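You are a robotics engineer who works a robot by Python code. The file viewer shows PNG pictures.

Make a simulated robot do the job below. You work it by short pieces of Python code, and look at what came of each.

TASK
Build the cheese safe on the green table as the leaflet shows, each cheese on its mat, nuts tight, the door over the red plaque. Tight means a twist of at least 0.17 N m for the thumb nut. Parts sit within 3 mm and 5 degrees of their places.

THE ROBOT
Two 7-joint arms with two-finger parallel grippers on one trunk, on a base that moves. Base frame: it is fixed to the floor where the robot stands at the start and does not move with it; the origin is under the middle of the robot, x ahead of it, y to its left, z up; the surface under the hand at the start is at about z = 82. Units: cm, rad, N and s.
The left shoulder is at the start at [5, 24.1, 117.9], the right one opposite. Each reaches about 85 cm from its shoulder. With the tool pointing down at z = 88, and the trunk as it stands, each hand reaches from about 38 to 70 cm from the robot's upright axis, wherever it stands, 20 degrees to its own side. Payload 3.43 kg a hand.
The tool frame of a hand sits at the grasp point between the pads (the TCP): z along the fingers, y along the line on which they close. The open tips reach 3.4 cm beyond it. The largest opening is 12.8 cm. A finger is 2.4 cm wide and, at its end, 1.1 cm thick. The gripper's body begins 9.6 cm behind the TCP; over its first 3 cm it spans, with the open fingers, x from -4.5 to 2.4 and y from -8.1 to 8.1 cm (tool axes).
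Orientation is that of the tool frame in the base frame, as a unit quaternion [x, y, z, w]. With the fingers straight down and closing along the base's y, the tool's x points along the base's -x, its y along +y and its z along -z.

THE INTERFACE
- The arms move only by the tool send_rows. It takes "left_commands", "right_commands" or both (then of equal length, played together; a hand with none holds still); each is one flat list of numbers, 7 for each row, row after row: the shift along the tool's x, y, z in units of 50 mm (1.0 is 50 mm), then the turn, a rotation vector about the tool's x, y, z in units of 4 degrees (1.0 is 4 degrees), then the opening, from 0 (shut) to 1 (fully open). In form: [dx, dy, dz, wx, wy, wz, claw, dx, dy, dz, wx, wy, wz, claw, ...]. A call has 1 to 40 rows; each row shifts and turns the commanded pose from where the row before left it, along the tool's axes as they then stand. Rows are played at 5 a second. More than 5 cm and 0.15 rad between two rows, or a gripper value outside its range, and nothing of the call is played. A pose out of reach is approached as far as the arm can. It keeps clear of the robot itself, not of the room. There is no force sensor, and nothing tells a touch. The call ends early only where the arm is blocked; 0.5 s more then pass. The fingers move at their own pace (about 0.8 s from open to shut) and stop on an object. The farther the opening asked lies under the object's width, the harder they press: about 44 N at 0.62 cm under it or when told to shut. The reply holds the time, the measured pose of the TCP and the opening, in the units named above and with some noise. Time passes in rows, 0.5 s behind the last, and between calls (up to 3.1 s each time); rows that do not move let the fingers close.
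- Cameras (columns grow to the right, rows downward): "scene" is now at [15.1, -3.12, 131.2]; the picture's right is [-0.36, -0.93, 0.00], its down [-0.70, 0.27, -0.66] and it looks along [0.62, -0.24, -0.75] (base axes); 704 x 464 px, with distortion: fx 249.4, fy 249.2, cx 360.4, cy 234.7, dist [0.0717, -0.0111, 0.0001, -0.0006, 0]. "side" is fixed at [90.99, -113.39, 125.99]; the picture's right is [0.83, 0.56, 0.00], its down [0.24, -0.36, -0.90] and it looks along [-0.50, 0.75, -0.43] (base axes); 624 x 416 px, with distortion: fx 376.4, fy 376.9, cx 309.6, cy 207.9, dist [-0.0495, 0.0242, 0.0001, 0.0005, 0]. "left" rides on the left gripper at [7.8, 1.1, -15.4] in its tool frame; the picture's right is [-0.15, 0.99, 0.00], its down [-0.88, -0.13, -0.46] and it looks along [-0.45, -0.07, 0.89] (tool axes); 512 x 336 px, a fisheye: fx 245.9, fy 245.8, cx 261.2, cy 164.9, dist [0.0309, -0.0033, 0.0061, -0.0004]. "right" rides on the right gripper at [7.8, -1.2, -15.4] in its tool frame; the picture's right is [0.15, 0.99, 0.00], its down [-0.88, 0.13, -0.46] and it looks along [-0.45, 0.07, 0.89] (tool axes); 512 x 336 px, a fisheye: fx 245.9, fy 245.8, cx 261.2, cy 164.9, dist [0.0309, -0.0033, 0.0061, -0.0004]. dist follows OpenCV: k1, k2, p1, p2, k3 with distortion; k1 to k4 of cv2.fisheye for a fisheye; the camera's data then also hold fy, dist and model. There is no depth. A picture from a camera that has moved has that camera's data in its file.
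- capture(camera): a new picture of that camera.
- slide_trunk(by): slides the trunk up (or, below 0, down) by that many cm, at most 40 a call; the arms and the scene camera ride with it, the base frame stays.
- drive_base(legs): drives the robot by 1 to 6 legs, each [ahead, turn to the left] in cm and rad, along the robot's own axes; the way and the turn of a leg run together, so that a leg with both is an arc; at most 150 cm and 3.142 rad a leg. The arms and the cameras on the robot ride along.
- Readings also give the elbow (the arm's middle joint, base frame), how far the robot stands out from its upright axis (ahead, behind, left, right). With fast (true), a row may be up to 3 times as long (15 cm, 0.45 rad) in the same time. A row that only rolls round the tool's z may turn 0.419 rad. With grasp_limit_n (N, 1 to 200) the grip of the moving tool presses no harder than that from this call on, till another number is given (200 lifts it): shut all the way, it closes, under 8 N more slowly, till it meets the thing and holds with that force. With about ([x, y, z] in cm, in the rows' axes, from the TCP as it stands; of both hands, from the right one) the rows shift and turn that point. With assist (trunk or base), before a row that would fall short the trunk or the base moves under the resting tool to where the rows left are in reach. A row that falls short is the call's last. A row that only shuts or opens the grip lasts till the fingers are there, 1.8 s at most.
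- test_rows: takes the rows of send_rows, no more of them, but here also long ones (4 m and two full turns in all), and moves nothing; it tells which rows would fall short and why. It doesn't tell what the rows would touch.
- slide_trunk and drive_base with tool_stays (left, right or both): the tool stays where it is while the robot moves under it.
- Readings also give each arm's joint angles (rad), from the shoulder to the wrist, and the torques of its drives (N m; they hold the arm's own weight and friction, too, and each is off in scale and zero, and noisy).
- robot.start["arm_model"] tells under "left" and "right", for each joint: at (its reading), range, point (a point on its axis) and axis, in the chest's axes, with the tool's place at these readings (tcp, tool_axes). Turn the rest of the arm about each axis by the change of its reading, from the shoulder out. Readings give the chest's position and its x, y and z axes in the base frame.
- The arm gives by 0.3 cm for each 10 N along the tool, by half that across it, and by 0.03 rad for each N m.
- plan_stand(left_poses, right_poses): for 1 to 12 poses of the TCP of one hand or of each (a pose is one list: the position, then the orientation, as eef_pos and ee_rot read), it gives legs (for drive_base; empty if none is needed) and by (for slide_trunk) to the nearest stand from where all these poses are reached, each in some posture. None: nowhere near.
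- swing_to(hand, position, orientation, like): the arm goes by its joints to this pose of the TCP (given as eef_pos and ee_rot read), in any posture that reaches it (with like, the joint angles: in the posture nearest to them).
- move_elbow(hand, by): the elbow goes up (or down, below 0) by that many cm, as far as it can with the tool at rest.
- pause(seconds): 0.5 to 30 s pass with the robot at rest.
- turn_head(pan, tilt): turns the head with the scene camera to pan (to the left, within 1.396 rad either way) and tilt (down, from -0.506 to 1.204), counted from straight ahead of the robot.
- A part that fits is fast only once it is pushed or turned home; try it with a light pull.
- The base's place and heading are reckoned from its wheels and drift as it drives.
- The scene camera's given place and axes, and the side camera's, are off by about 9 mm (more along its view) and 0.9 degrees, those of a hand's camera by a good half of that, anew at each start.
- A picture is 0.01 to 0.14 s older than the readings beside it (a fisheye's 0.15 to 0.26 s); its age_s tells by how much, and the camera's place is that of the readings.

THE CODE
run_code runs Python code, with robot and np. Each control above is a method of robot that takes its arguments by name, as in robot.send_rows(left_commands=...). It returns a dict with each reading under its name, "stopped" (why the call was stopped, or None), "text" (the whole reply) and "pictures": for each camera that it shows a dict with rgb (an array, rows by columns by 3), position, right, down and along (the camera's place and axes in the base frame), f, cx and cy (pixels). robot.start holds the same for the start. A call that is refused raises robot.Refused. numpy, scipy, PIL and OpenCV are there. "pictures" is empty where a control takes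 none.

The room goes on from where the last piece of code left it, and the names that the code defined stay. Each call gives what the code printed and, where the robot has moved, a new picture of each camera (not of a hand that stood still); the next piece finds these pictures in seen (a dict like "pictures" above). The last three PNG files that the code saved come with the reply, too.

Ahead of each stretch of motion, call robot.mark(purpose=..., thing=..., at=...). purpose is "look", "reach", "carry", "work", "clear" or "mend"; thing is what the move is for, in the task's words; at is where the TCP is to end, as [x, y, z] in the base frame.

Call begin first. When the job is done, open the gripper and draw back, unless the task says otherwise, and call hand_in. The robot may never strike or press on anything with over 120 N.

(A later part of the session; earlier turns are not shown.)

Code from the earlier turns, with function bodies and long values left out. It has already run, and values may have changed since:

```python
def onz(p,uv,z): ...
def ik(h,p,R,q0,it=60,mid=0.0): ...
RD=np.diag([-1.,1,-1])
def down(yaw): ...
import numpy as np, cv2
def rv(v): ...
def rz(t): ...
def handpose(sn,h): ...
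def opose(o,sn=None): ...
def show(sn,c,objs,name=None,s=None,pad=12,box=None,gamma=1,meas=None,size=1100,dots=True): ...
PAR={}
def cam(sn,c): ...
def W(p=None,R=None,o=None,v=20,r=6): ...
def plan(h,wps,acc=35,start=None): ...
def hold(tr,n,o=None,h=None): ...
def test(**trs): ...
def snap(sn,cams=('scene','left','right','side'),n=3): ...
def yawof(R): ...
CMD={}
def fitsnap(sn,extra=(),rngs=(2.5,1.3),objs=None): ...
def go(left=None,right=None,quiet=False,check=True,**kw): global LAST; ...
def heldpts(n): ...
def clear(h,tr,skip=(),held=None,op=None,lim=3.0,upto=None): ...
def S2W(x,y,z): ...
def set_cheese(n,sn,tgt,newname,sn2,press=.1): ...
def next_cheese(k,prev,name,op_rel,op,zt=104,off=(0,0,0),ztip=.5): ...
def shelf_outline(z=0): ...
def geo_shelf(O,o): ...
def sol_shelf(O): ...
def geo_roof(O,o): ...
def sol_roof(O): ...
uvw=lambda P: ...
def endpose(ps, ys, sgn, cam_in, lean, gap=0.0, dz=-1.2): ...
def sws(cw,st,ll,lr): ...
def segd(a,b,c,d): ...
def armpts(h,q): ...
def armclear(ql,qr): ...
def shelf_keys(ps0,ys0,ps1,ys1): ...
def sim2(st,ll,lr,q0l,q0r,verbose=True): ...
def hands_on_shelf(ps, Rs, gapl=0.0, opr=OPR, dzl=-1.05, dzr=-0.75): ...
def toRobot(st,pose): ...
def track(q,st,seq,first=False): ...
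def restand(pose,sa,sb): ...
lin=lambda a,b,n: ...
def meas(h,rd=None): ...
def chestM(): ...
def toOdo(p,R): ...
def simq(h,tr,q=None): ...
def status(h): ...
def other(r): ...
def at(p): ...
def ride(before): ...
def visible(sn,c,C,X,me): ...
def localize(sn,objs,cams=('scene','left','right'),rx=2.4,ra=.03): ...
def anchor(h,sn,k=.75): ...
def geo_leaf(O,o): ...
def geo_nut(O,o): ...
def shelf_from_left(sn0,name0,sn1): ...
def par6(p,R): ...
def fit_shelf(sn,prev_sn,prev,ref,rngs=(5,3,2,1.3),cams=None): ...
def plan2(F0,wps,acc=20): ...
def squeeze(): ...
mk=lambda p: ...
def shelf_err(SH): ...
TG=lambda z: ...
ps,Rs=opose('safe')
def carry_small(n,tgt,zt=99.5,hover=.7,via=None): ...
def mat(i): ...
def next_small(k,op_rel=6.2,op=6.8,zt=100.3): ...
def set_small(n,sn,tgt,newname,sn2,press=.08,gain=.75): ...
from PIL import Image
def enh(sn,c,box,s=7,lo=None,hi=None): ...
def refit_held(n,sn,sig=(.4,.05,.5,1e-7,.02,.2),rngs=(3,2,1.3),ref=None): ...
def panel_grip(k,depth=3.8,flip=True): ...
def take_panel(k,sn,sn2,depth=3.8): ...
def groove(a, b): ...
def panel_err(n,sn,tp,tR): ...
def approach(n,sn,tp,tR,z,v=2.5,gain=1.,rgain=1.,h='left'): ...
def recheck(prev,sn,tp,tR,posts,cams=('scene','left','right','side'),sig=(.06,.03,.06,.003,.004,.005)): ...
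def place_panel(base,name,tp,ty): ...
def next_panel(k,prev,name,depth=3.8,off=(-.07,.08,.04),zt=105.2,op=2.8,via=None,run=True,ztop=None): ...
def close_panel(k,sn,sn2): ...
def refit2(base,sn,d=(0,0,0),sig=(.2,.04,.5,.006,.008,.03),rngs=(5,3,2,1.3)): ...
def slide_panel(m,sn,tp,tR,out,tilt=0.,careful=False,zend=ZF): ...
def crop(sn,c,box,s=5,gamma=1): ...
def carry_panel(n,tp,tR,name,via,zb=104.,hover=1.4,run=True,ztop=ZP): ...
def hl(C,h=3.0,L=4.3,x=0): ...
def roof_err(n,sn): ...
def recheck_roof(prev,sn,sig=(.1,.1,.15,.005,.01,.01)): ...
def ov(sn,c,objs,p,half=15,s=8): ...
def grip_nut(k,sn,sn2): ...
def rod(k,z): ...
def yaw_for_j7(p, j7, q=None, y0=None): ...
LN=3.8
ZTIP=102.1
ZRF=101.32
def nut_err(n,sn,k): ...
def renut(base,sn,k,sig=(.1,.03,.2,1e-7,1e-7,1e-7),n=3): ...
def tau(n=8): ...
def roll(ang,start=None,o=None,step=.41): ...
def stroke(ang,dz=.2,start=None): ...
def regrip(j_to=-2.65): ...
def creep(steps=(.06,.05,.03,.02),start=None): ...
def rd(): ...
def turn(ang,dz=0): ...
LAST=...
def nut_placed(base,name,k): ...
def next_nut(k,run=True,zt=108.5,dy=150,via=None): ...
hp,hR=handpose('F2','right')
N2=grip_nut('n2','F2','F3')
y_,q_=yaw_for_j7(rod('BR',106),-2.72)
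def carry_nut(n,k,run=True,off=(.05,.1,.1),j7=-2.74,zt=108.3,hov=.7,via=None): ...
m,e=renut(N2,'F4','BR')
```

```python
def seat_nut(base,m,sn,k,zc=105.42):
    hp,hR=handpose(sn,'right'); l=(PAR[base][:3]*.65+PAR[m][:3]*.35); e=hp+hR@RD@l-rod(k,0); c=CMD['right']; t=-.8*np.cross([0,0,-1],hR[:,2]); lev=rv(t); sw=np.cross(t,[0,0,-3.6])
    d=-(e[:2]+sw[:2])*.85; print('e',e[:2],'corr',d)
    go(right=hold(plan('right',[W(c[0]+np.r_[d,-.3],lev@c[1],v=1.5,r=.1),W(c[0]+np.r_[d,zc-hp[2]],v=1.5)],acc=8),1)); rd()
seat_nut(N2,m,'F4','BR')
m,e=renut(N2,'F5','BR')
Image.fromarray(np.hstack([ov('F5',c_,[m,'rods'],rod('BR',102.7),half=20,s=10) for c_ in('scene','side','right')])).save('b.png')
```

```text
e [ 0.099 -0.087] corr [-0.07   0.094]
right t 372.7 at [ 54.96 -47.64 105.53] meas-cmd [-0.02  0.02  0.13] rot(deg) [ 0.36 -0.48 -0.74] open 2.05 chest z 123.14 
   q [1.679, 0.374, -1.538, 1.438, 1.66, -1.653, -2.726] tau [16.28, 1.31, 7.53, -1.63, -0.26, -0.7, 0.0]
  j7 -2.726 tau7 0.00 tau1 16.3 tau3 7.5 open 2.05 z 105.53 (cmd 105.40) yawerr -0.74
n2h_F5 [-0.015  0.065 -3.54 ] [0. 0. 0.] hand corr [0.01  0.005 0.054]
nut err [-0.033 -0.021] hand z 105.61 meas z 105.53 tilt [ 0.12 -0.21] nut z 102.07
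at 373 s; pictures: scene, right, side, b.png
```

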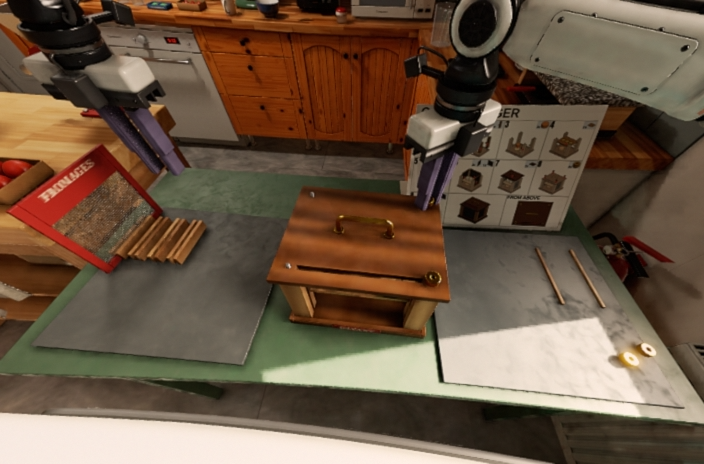

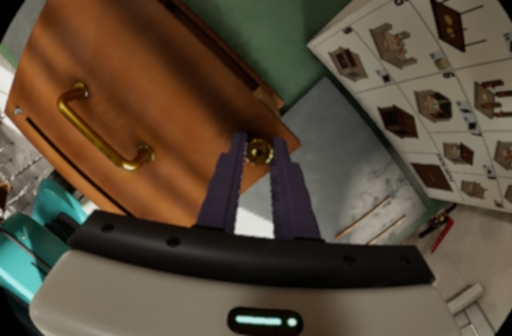

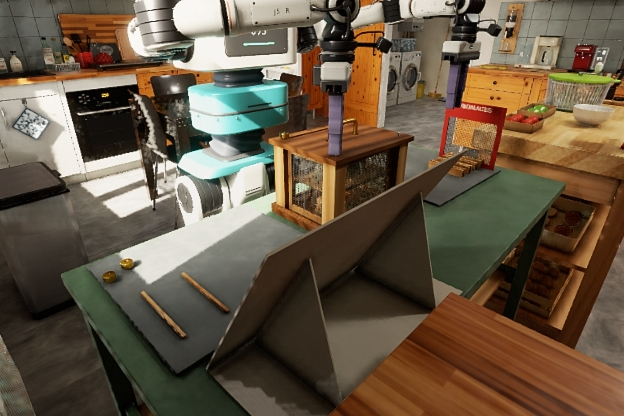

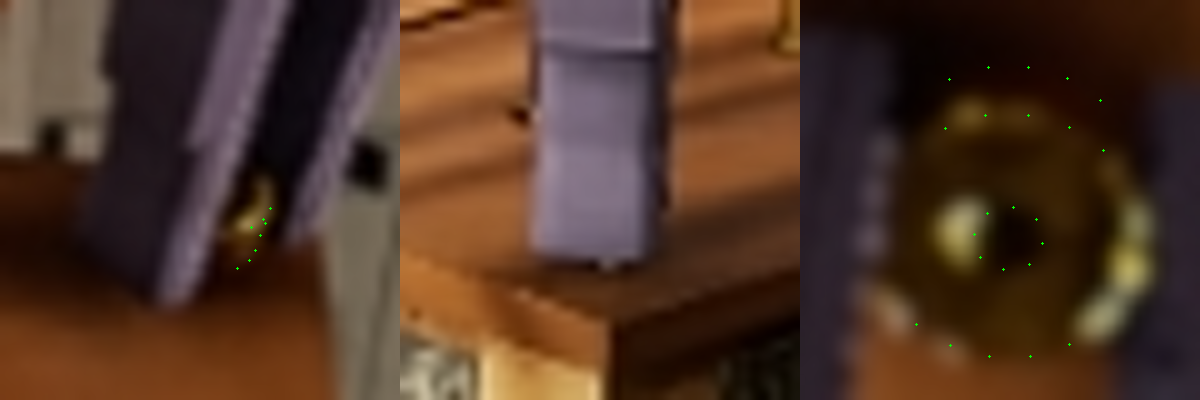

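```python
JM=2.72
def regrip(j_to=-JM):
    j7=LAST['right_joint angles'][6]; c=CMD['right']; o=[(c[0],c[1],3.4)]; back=roll(j_to-j7,o[-1],step=.415); return o+back+[back[-1],(back[-1][0],back[-1][1],0)]
def stroke(ang,dz=.1,start=None):
    p,R,op=start or CMD['right']; a=(p-[0,0,dz],R@rz(.14),op); mid=roll(ang-.14-.16,a,step=.415); return [a]+mid+creep((.11,.05),mid[-1])
def run_down(k,n=4):
    robot.mark(purpose='work',thing='thumb nut',at=at(rod(k,105.1)))
    go(right=stroke(JM-LAST['right_joint angles'][6],dz=0),check=False,quiet=True); t=rd()
    for i in range(n-1):
        if t>.22: break
        rg=regrip(); go(right=rg+stroke(2*JM-.05,start=rg[-1]),check=False,quiet=True); t=rd()
    return t
t=run_down('BR')
m,e=renut(N2,'F6','BR')
Image.fromarray(np.hstack([ov('F6',c_,[m,'rods'],rod('BR',102.7),half=20,s=10) for c_ in('scene','side','right')])).save('b.png')
```

```text
j7 2.686 tau7 0.06 tau1 17.0 tau3 6.1 open 2.04 z 105.39 (cmd 105.40) yawerr -0.34
  j7 2.669 tau7 0.05 tau1 18.5 tau3 7.5 open 2.04 z 105.36 (cmd 105.30) yawerr -0.21
  j7 2.677 tau7 0.04 tau1 17.9 tau3 7.8 open 2.06 z 105.15 (cmd 105.20) yawerr -0.30
  j7 2.672 tau7 0.06 tau1 18.3 tau3 7.6 open 2.06 z 105.06 (cmd 105.10) yawerr -0.43
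n2h_F6 [-0.027  0.014 -3.194] [0. 0. 0.] hand corr [-0.099 -0.122  0.031]
nut err [-0.065  0.004] hand z 105.12 meas z 105.06 tilt [-0.01  0.1 ] nut z 101.92
at 401 s; pictures: scene, right, side, b.png
```

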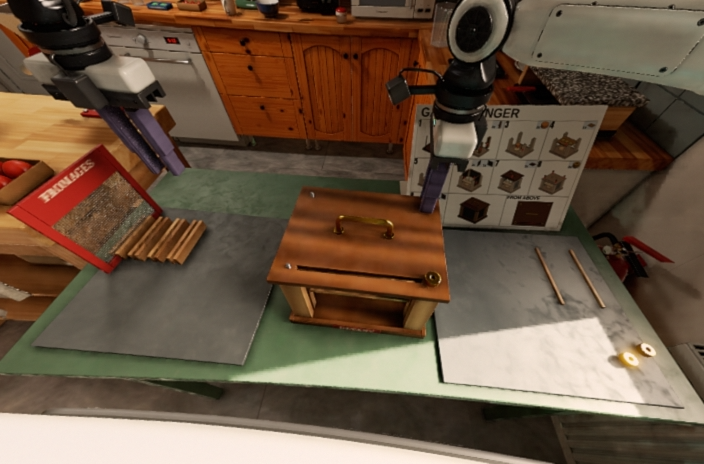

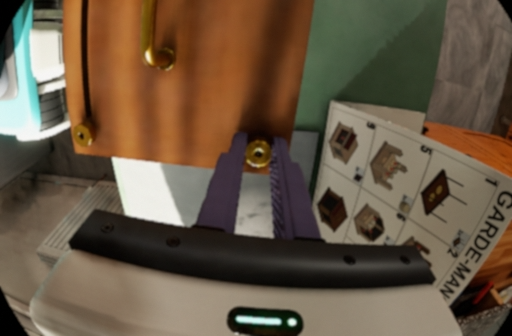

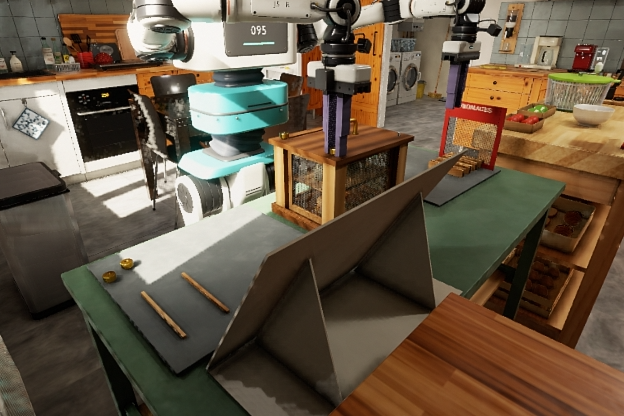

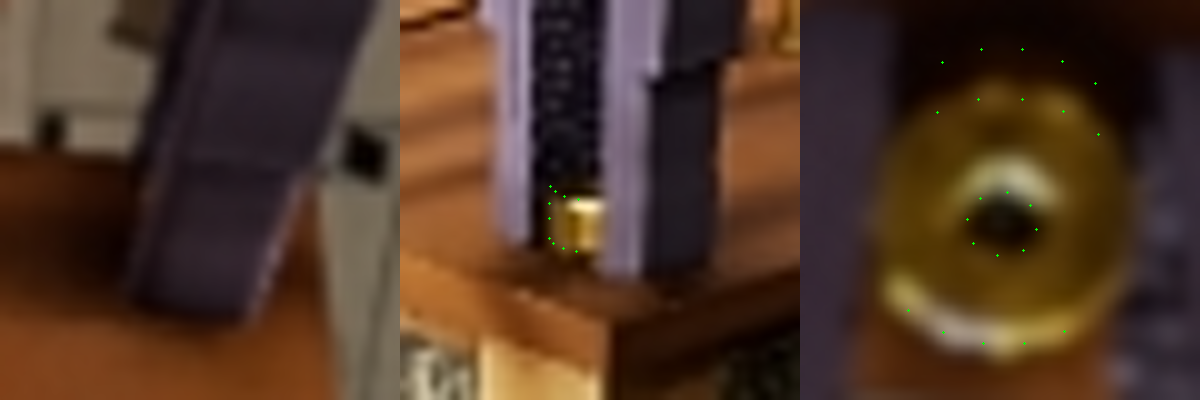

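```python
def part(ang,start=None):
    tr=roll(ang-.24,start,step=.415); return tr+creep((.14,.06,.04),tr[-1])
def tighten(maxreg=1):
    for r_ in range(maxreg):
        rg=regrip(); go(right=rg+part(1.85,rg[-1]),check=False,quiet=True); t=rd()
        while t<.15 and LAST['right_joint angles'][6]<2.3:
            go(right=part(min(1.75,2.6-LAST['right_joint angles'][6])),check=False,quiet=True); t=rd()
        if t>=.15:
            go(right=creep((.05,.04,.04)),check=False,quiet=True); t=rd()
            if t>.33: return t
    return t
t=tighten(); print(t)
```

```text
j7 -0.859 tau7 0.07 tau1 18.0 tau3 8.1 open 2.06 z 105.09 (cmd 105.10) yawerr 0.06
  j7 0.881 tau7 0.28 tau1 17.9 tau3 7.2 open 2.06 z 105.08 (cmd 105.10) yawerr 0.28
  j7 1.007 tau7 0.36 tau1 17.8 tau3 8.0 open 2.06 z 105.08 (cmd 105.10) yawerr 0.51
0.36
at 410 s; pictures: scene, right, side
```

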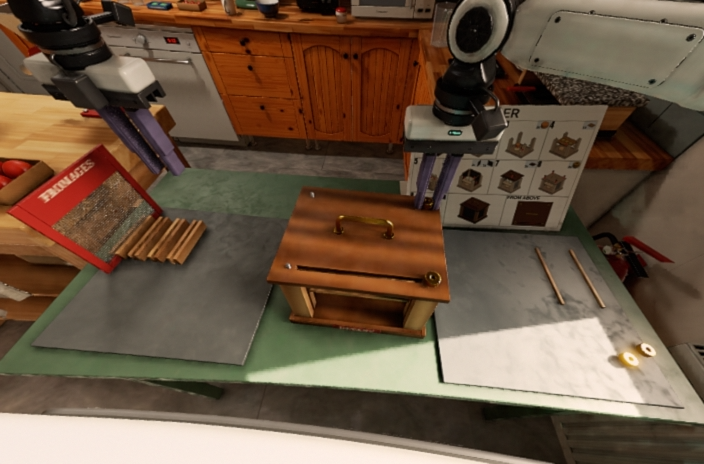

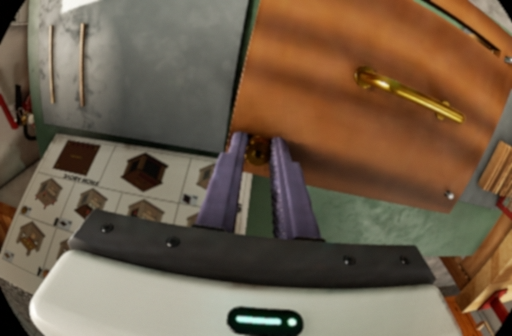

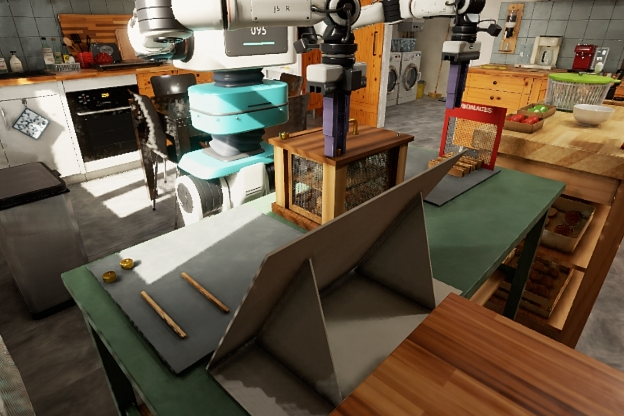

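```python
nut_placed(N2,'tBR','BR'); y0=yawof(CMD['right'][1]); print(y0)
next_nut('n3',dy=100-y0,via=S2W(3,-24,107.5))
snap('F7',n=3); fitsnap('F7',['n3','tBR']); hp,hR=handpose('F7','right'); print(PAR['n3'],(hR@RD).T@(PAR['n3']-hp),'off',hp-CMD['right'][0],'tBR',PAR['tBR']-rod('BR',ZRF))
N3=grip_nut('n3','F7','F8')
Image.fromarray(np.hstack([ov('F8','right',[N3],opose(N3,'F8')[0]+[0,0,.6],half=20,s=10)]+[ov('F8',c_,['tBR'],rod('BR',102.2),half=20,s=10) for c_ in('scene','side')])).save('b.png')
tr=carry_nut(N3,'FL',run=False,zt=109,via=[S2W(-8.3,-5,109)]); print(np.array([np.r_[Rs.T@(t[0]-ps)+[0,0,ps[2]],yawof(t[1])] for t in tr]).round(1)[::2])
```

```text
-9.549789351926997
 sim right rows 20 maxerr 0.00 margins [1.17 0.77 0.73 0.46 1.09 0.36 1.36] end [ 1.39  1.61 -1.83  1.9   1.42 -1.15 -1.63]
 clearances [(('fing', 'roofP'), (0.6, 0)), (('fing', 'tBR'), (0.7, 0)), (('fing', 'n3'), (0.7, 19)), (('fing', 'rods'), (1.5, 0)), (('fing', 'qBR'), (1.8, 0)), (('fing', 'pB'), (1.9, 0)), (('fing', 'n4'), (2.3, 18)), (('fing', 'pR'), (2.5, 0))]
right t 414.9 at [ 28.62 -82.59  86.25] meas-cmd [-0.08  0.14 -0.23] rot(deg) [ 0.32 -0.43 -0.37] open 3.58 chest z 122.75 
   q [1.321, 1.613, -1.763, 1.913, 1.429, -1.145, -1.623] tau [3.78, 2.62, 6.86, -0.22, -0.06, 0.38, 0.06]
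[ 28.748 -82.574  83.011] [ 0.066 -0.081 -3.148] off [-0.044  0.058 -0.322] tBR [-0.018 -0.002  0.337]
right t 416.7 at [ 28.67 -82.54  86.21] meas-cmd [-0.11  0.11 -0.39] rot(deg) [ 0.01 -0.31 -0.31] open 2.24 chest z 122.74 
   q [1.319, 1.611, -1.761, 1.918, 1.421, -1.148, -1.614] tau [4.69, 3.07, 7.31, -0.22, -0.08, 0.42, 0.03]
in hand before squeeze [-0.048 -0.053 -3.203]
n3h [ 0.015  0.031 -3.106]
 sim right rows 25 maxerr 0.00 margins [1.19 0.18 0.83 0.26 1.04 0.25 0.25] end [ 1.74 -0.21 -1.5   1.42  1.73 -1.63 -2.74]
 clearances [(('fing', 'rods'), (1.3, 24)), (('held', 'rods'), (1.4, 24)), (('fing', 'roofP'), (1.8, 24)), (('held', 'roofP'), (2.1, 24)), (('fing', 'n4'), (2.2, 0)), (('held', 'n4'), (2.3, 0)), (('fing', 'tFR'), (3.0, 16)), (('fing', 'qFL'), (3.0, 24))]
[[  -9.7  -51.2   87.1  100. ]
 [  -9.7  -50.5   90.8  101.8]
 [  -9.1  -44.8   94.6  115.6]
 [  -8.6  -38.8   98.4  130.2]
 [  -8.   -32.8  102.2  144.8]
 [  -7.4  -26.8  106.   159.5]
 [  -7.2  -20.3  108.7  174.5]
 [  -7.7  -13.2  109.  -170.7]
 [  -8.2   -6.1  109.  -156.1]
 [  -8.3    1.   109.  -141.5]
 [  -8.3    8.   109.  -127.3]
 [  -8.3   11.2  108.  -120.6]
 [  -8.3   11.2  106.5 -120.6]]
at 417 s; pictures: scene, right, side, b.png
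```

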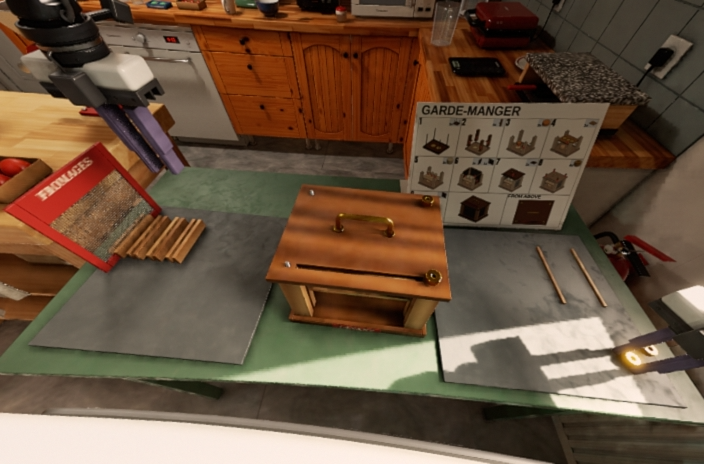

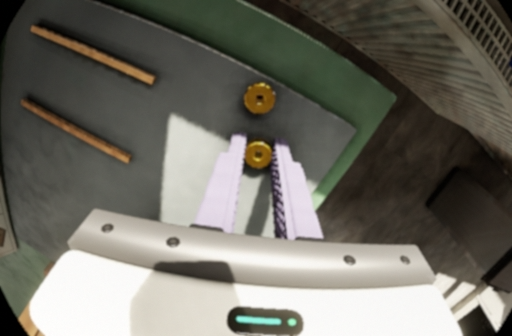

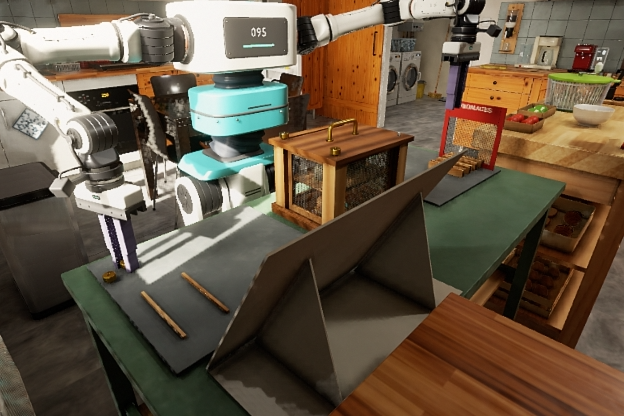

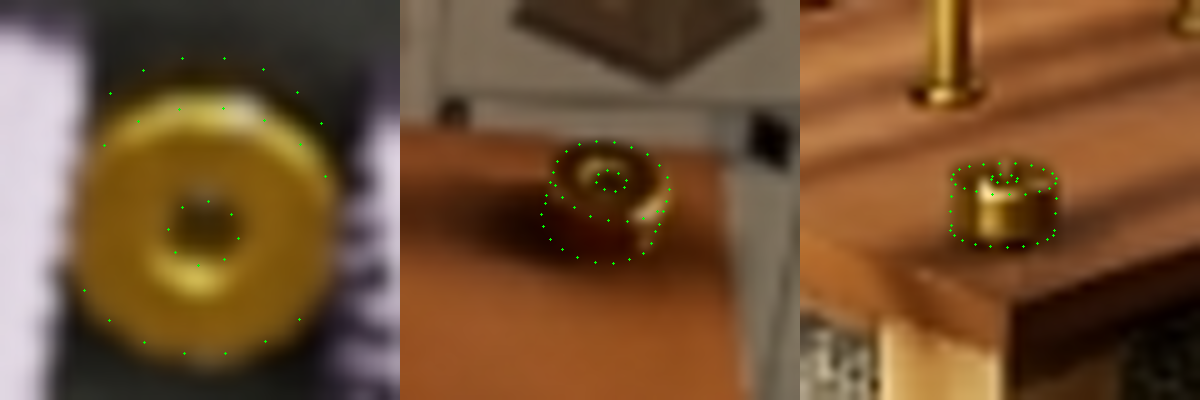

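```python
carry_nut(N3,'FL',zt=109,via=[S2W(-8.3,-5,109)],hov=.55,off=(0.05,.02,0.))
m,e=renut(N3,'F9','FL')
show('F9','right',[m,'roofP'],name='a.png',size=900); Image.fromarray(np.hstack([ov('F9',c_,[m,'rods'],rod('FL',102.7),half=20,s=10) for c_ in('scene','side','right','left')])).save('b.png')
```

```text
sim right rows 25 maxerr 0.00 margins [1.19 0.18 0.83 0.26 1.04 0.25 0.25] end [ 1.74 -0.22 -1.5   1.42  1.73 -1.63 -2.74]
 clearances [(('fing', 'rods'), (1.3, 24)), (('held', 'rods'), (1.4, 24)), (('fing', 'roofP'), (1.7, 24)), (('held', 'roofP'), (2.0, 24)), (('fing', 'n4'), (2.2, 0)), (('held', 'n4'), (2.3, 0)), (('fing', 'qFL'), (2.9, 24)), (('fing', 'tFR'), (3.0, 16))]
right t 423.0 at [ 44.11 -21.95 106.48] meas-cmd [0.32 0.   0.03] rot(deg) [ 0.18 -0.39 -0.54] open 2.24 chest z 122.72 
   q [1.698, -0.22, -1.456, 1.414, 1.674, -1.672, -2.737] tau [14.34, 1.24, 8.8, -1.3, -0.02, -0.03, -0.02]
n3h_F9 [ 0.061  0.054 -3.092] [0. 0. 0.] hand corr [-0.124  0.07  -0.107]
nut err [ 0.255 -0.017] hand z 106.41 meas z 106.48 tilt [ 0.17 -0.34] nut z 103.31
at 423 s; pictures: scene, right, side, a.png, b.png
```

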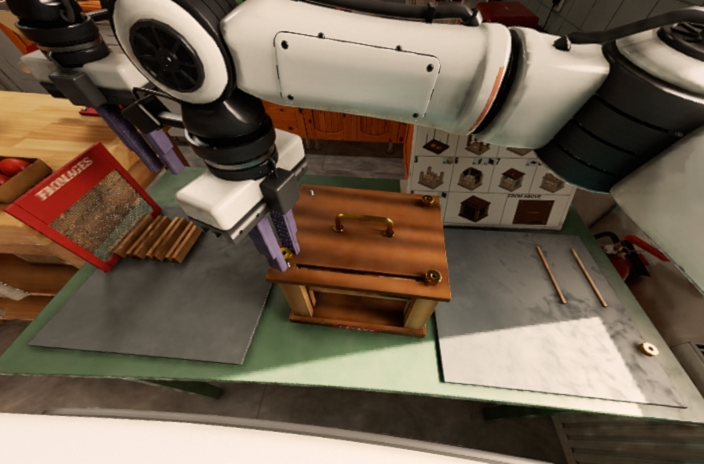

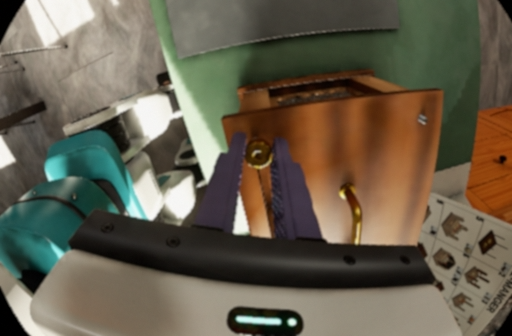

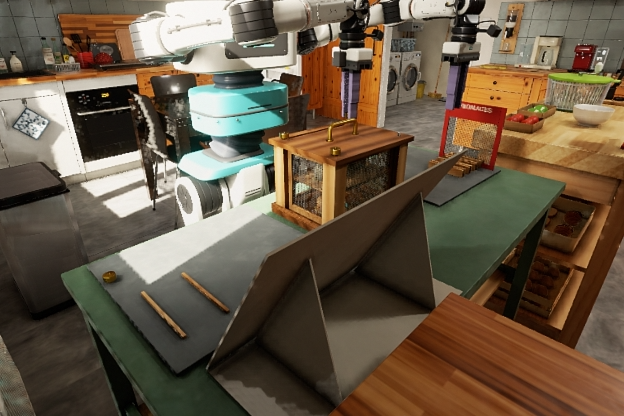

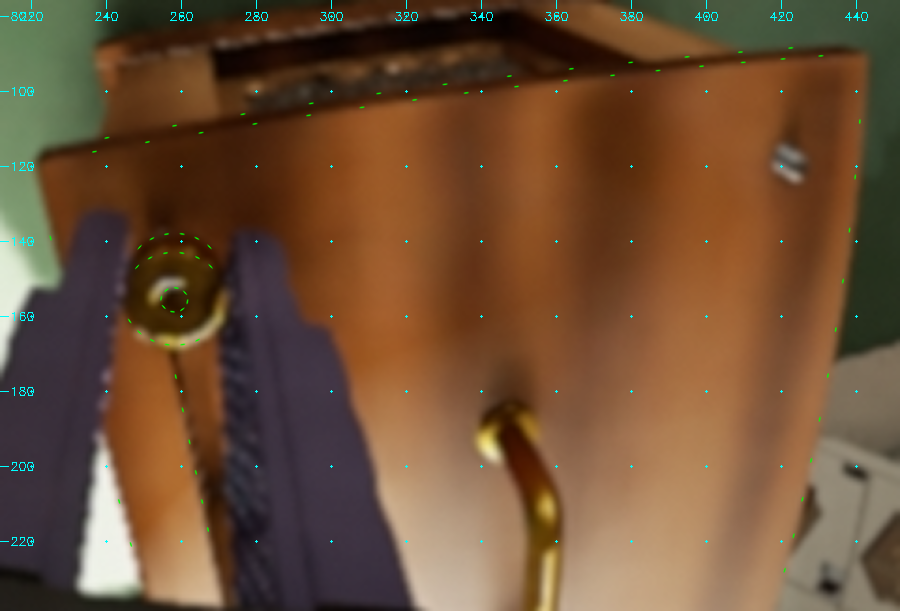

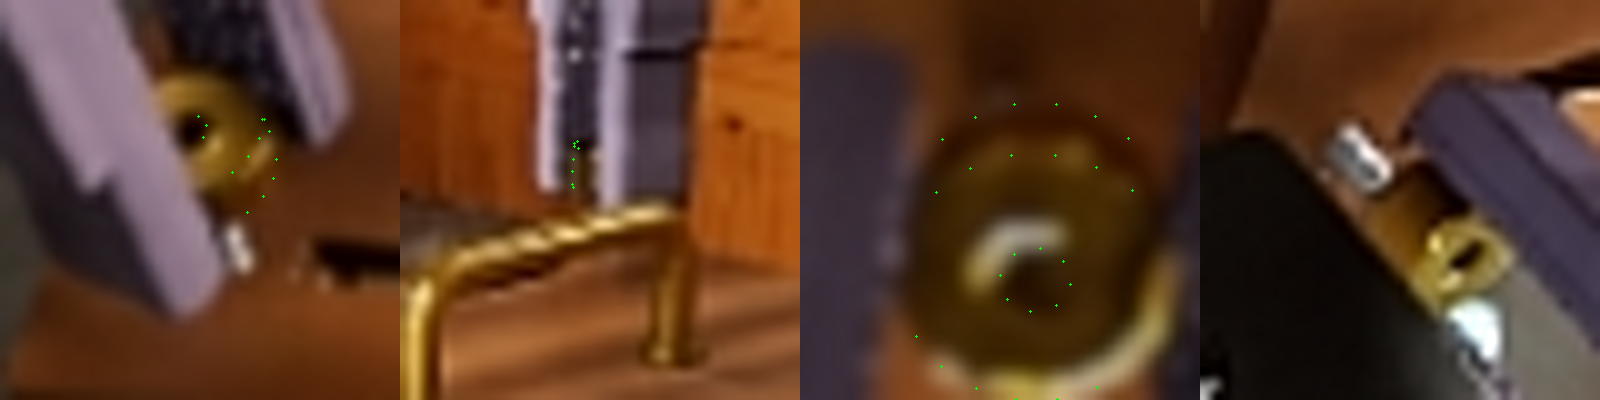

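```python
seat_nut(N3,m,'F9','FL',zc=105.42-.21)
m,e=renut(N3,'G1','FL')
Image.fromarray(np.hstack([ov('G1',c_,[m,'rods'],rod('FL',102.7),half=20,s=10) for c_ in('scene','side','right','left')])).save('b.png')
```

```text
e [0.258 0.016] corr [-0.205 -0.007]
right t 424.5 at [ 43.85 -21.86 105.36] meas-cmd [0.27 0.1  0.11] rot(deg) [ 0.38 -0.55 -0.63] open 2.24 chest z 122.71 
   q [1.677, -0.216, -1.471, 1.431, 1.658, -1.656, -2.724] tau [14.29, 2.75, 8.77, -0.93, -0.23, -0.23, 0.02]
  j7 -2.724 tau7 0.02 tau1 14.3 tau3 8.8 open 2.24 z 105.36 (cmd 105.25) yawerr -0.63
n3h_G1 [ 0.008  0.066 -3.262] [0. 0. 0.] hand corr [-0.074  0.063 -0.026]
nut err [0.034 0.084] hand z 105.31 meas z 105.36 tilt [ 0.34 -0.26] nut z 102.05
at 425 s; pictures: scene, right, side, b.png
```

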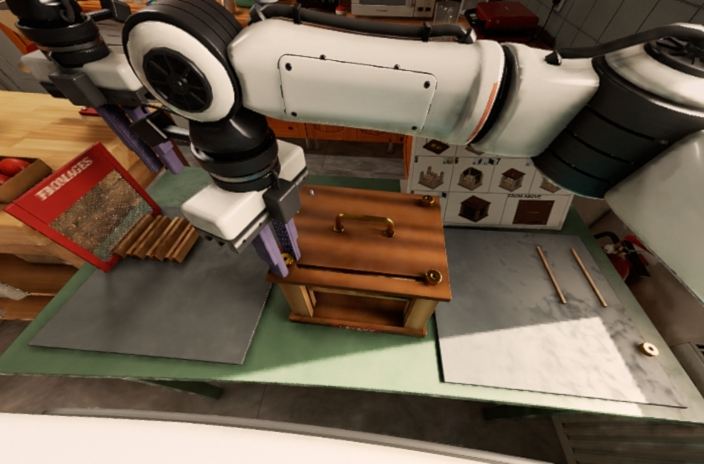

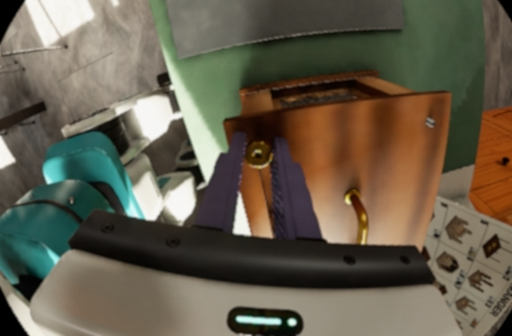

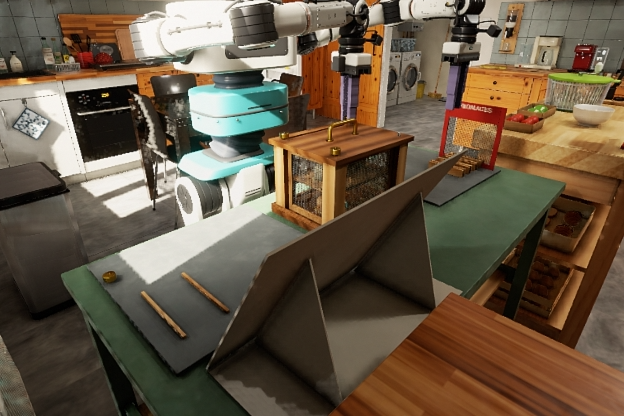

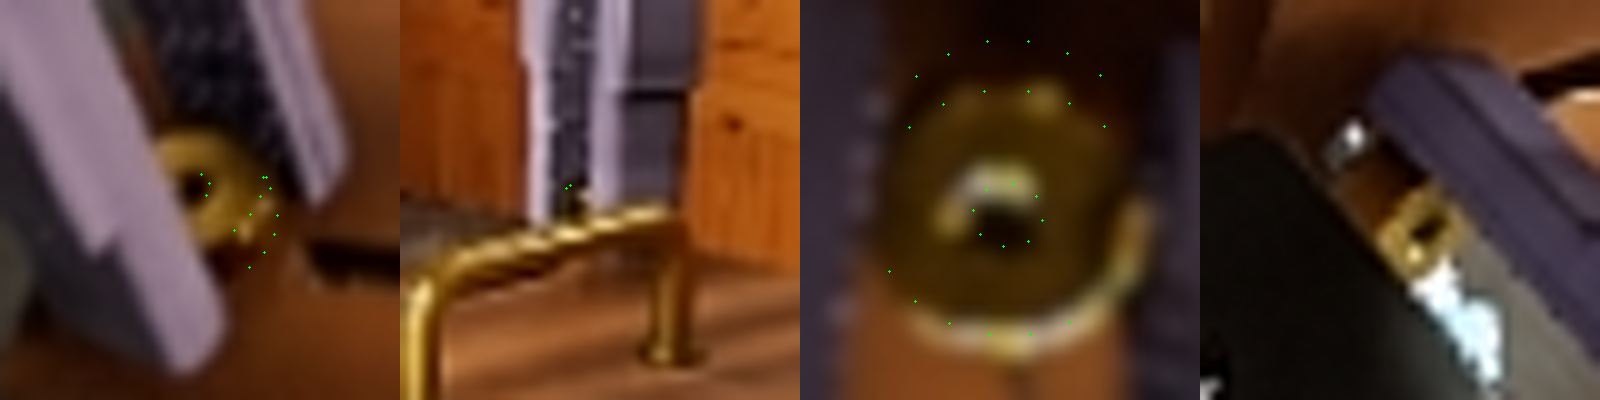

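```python
def run_down(k,n=4,dz0=0,dz=.1):
    robot.mark(purpose='work',thing='thumb nut',at=at(rod(k,105.1)))
    tr=stroke(JM-LAST['right_joint angles'][6],dz=dz0); msg=test(right=tr); assert 'every row' in msg,msg
    go(right=tr,check=False,quiet=True); t=rd()
    for i in range(n-1):
        if t>.22: break
        rg=regrip(); go(right=rg+stroke(2*JM-.05,dz=dz,start=rg[-1]),check=False,quiet=True); t=rd()
    return t
t=run_down('FL',n=1,dz0=.15)
m,e=renut(N3,'G2','FL')
Image.fromarray(np.hstack([ov('G2',c_,[m,'rods'],rod('FL',102.7),half=20,s=10) for c_ in('scene','side','right','left')])).save('b.png')
```

```text
j7 2.644 tau7 0.07 tau1 13.9 tau3 6.5 open 2.24 z 105.21 (cmd 105.10) yawerr -0.42
n3h_G2 [ 0.028  0.022 -3.291] [0. 0. 0.] hand corr [ 0.026 -0.043 -0.012]
nut err [0.014 0.004] hand z 105.19 meas z 105.21 tilt [0.12 0.17] nut z 101.9
at 428 s; pictures: scene, right, side, b.png
```

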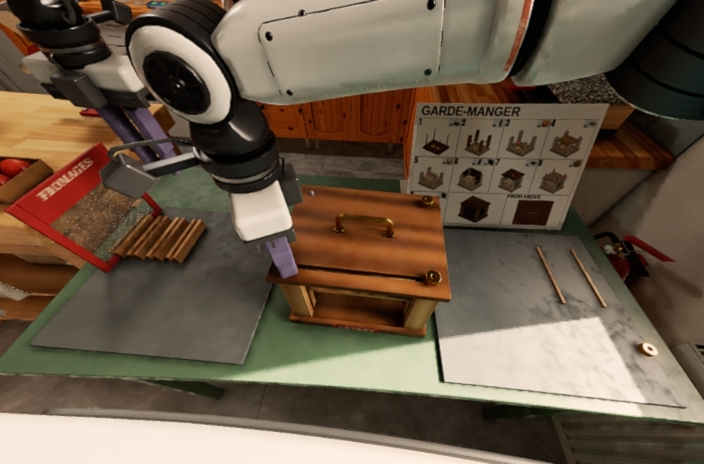

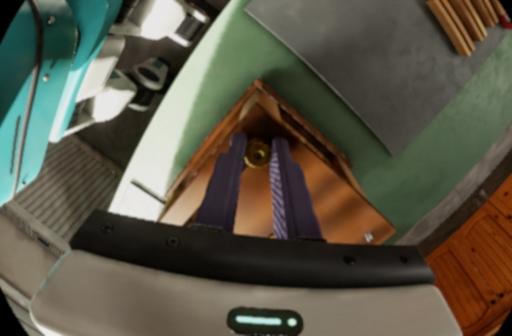

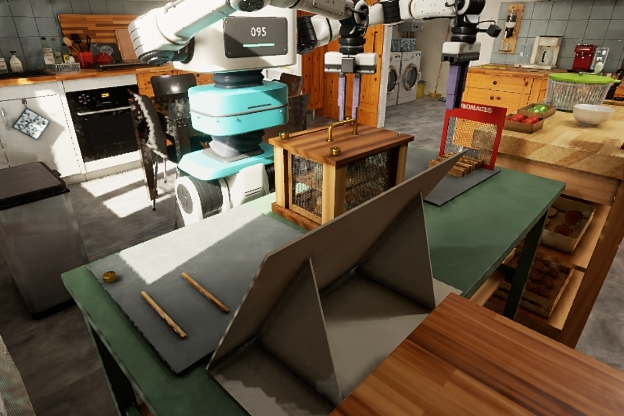

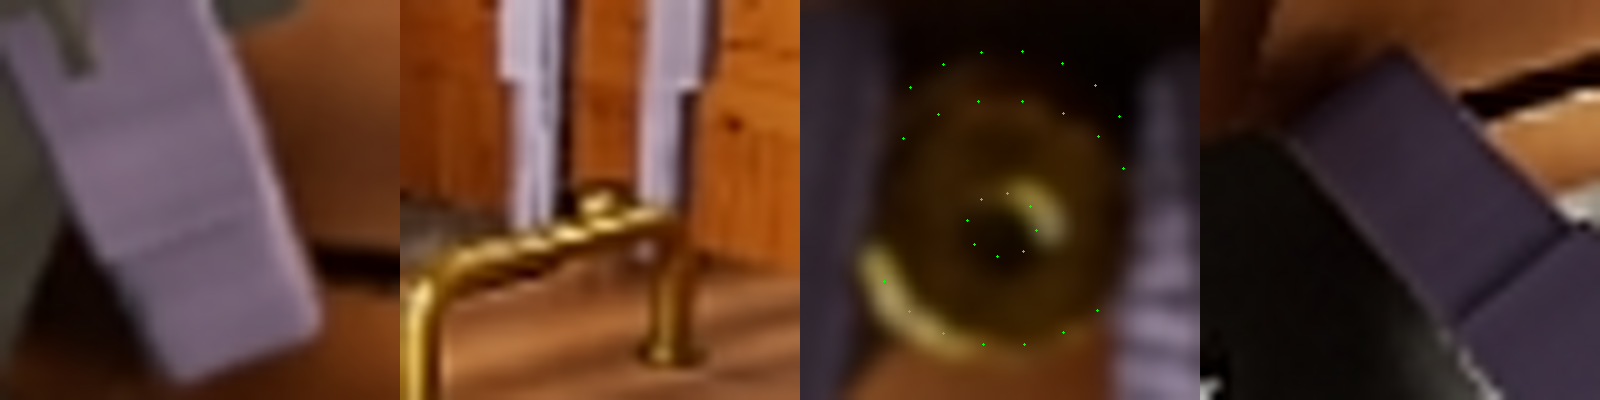

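```python
for i in range(3):
    rg=regrip(); go(right=rg+stroke(2*JM-.05,dz=0.02,start=rg[-1]),check=False,quiet=True); t=rd()
    if t>.2: break
t=tighten(); print(t)
m,e=renut(N3,'G3','FL')
Image.fromarray(np.hstack([ov('G3',c_,[m,'rods'],rod('FL',102.7),half=20,s=10) for c_ in('scene','side','right','left')])).save('b.png')
```

```text
j7 2.676 tau7 0.08 tau1 14.9 tau3 8.3 open 2.19 z 105.05 (cmd 105.08) yawerr -0.62
  j7 2.667 tau7 -0.02 tau1 14.1 tau3 9.1 open 2.07 z 105.10 (cmd 105.06) yawerr -0.30
  j7 2.679 tau7 0.09 tau1 15.5 tau3 8.7 open 2.07 z 105.11 (cmd 105.04) yawerr -0.47
  j7 -0.820 tau7 -0.02 tau1 14.0 tau3 8.6 open 2.04 z 105.25 (cmd 105.04) yawerr -0.42
  j7 0.913 tau7 0.17 tau1 14.2 tau3 8.5 open 2.04 z 105.17 (cmd 105.04) yawerr -0.03
  j7 1.044 tau7 0.24 tau1 14.6 tau3 7.8 open 2.04 z 105.16 (cmd 105.04) yawerr -0.06
0.24
n3h_G3 [ 0.15   0.042 -3.537] [0. 0. 0.] hand corr [ 0.035 -0.046 -0.068]
nut err [0.129 0.11 ] hand z 105.1 meas z 105.16 tilt [-0.07  0.04] nut z 101.56
at 464 s; pictures: scene, right, side, b.png
```

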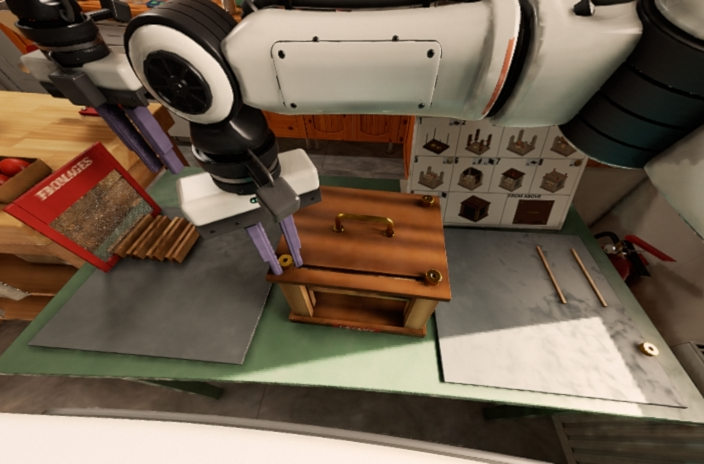

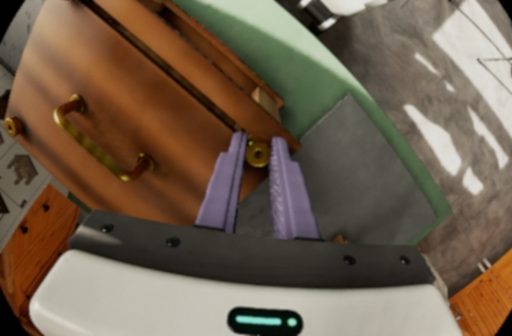

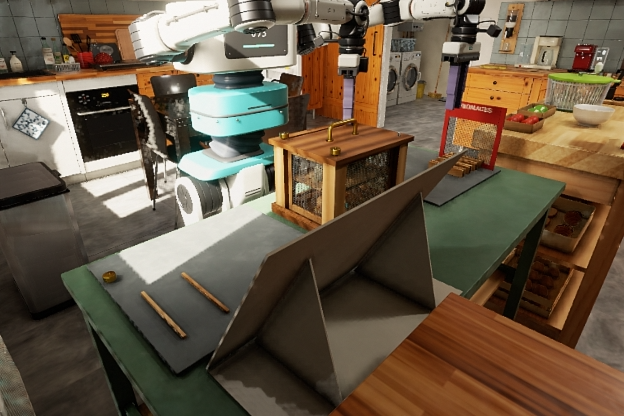

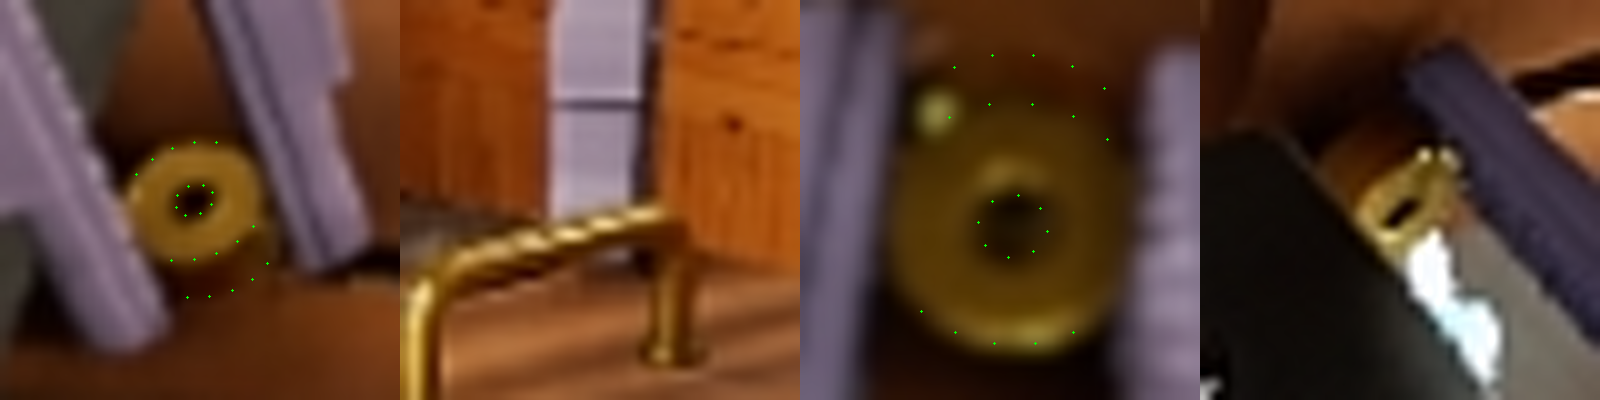

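```python
for i in range(3):
    go(right=creep((.1,.07,.04,.04)),check=False,quiet=True); t=rd()
    if t>.35: break
```

```text
j7 1.272 tau7 0.38 tau1 14.6 tau3 7.7 open 2.04 z 105.17 (cmd 105.04) yawerr 0.65
at 465 s; pictures: scene, right, side
```

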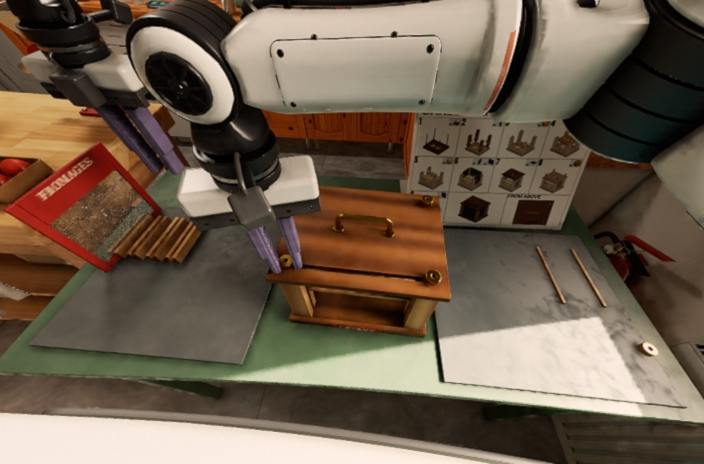

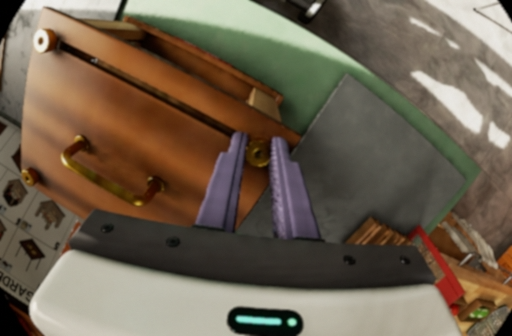

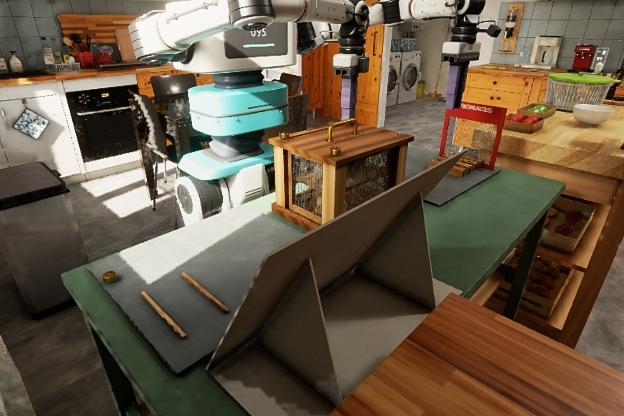

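```python
nut_placed(N3,'tFL','FL')
o,Rc=chestM(); head=np.arctan2(Rc[1,0],Rc[0,0]); print(o,np.degrees(head),LAST['stands out'],LAST['robot x, y, heading'])
def virt(da,fw=0):
    ax=o-Rc[:,0]*.5; Z=rz(da); d=rz(head+da/2)[:,0]*fw; return (ax+Z@(o-ax)+d,Z@Rc)
gd,gdR=panel_grip('dr2',2.2); print(gd)
for da,fw in((0,0),(.09,0),(.12,0),(.15,0),(.09,2),(.12,2)):
    ch=virt(da,fw); out=[]
    for h,p,R in(('right',rod('BL',108),down(60)),('right',rod('BL',105),down(60)),('left',gd+[0,0,3],gdR),('left',S2W(-8.3,0,124.5),down(77.4)),('right',np.r_[PAR['n4'][:2],86.5],down(90))):
        q=np.array(LAST[h+'_joint angles']); P=ch[1].T@(p-ch[0]); 
        for _ in range(4): q,ep,er=ik(h,P,ch[1].T@R,q,40,mid=.02)
        out.append('%s e%.1f j2 %.2f j4 %.2f j6 %.2f|'%(h[0],ep,q[1],q[3],q[5]))
    print(da,fw,*out)
C=cam('F8','scene')
for uv,z in(((150,383),3),((222,396),3),((483,410),3),((565,418),3),((20,345),82.15),((350,386),82.15),((690,425),82.15)):
    p=onz(C,uv,z); print(uv,(Rc.T@(p-o))[:2].round(1))
Image.fromarray(crop('F8','scene',(0,330,704,464),2,gamma=.5)).save('a.png')
Image.fromarray(np.hstack([crop('E1','right',(280,0,512,260),3,gamma=.6),crop('F9','right',(0,0,260,260),3,gamma=.6)])).save('b.png')
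```

```text
[  7.338 -28.871 122.8  ] -12.229528357831835 [60.5, 28.0, 55.8, 30.1] [6.95, -29.31, -0.216]
[ 67.61   20.274 104.305]
0 0 r e1.3 j2 -0.37 j4 0.60 j6 -1.69| r e0.9 j2 -0.37 j4 0.63 j6 -1.58| l e0.0 j2 1.09 j4 0.83 j6 1.67| l e0.0 j2 0.32 j4 1.67 j6 1.70| r e0.0 j2 1.57 j4 1.74 j6 -1.17|
0.09 0 r e0.0 j2 -0.26 j4 0.72 j6 -1.67| r e0.0 j2 -0.25 j4 0.76 j6 -1.62| l e0.0 j2 0.89 j4 0.67 j6 1.65| l e0.0 j2 0.22 j4 1.59 j6 1.69| r e0.0 j2 1.71 j4 1.78 j6 -1.12|
0.12 0 r e0.0 j2 -0.20 j4 0.79 j6 -1.66| r e0.0 j2 -0.19 j4 0.83 j6 -1.62| l e0.0 j2 0.82 j4 0.61 j6 1.65| l e0.0 j2 0.19 j4 1.56 j6 1.69| r e0.0 j2 1.76 j4 1.80 j6 -1.11|
0.15 0 r e0.0 j2 -0.15 j4 0.86 j6 -1.66| r e0.0 j2 -0.13 j4 0.89 j6 -1.61| l e0.0 j2 0.75 j4 0.52 j6 1.65| l e0.0 j2 0.16 j4 1.54 j6 1.69| r e0.0 j2 1.81 j4 1.81 j6 -1.09|
0.09 2 r e0.0 j2 -0.21 j4 0.87 j6 -1.65| r e0.0 j2 -0.20 j4 0.91 j6 -1.61| l e0.0 j2 0.99 j4 0.84 j6 1.65| l e0.0 j2 0.24 j4 1.65 j6 1.68| r e0.0 j2 1.77 j4 1.84 j6 -1.10|
0.12 2 r e0.0 j2 -0.15 j4 0.93 j6 -1.65| r e0.0 j2 -0.14 j4 0.97 j6 -1.60| l e0.0 j2 0.93 j4 0.79 j6 1.65| l e0.0 j2 0.21 j4 1.63 j6 1.68| r e0.0 j2 1.82 j4 1.85 j6 -1.09|
(150, 383) [25.1 93.2]
(222, 396) [22.8 60.4]
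(483, 410) [ 29.6 -51.9]
(565, 418) [ 31.6 -84.8]
(20, 345) [23.  65.3]
(350, 386) [21.4  3.1]
(690, 425) [ 23.4 -53.1]
at 465 s; pictures: a.png, b.png
```

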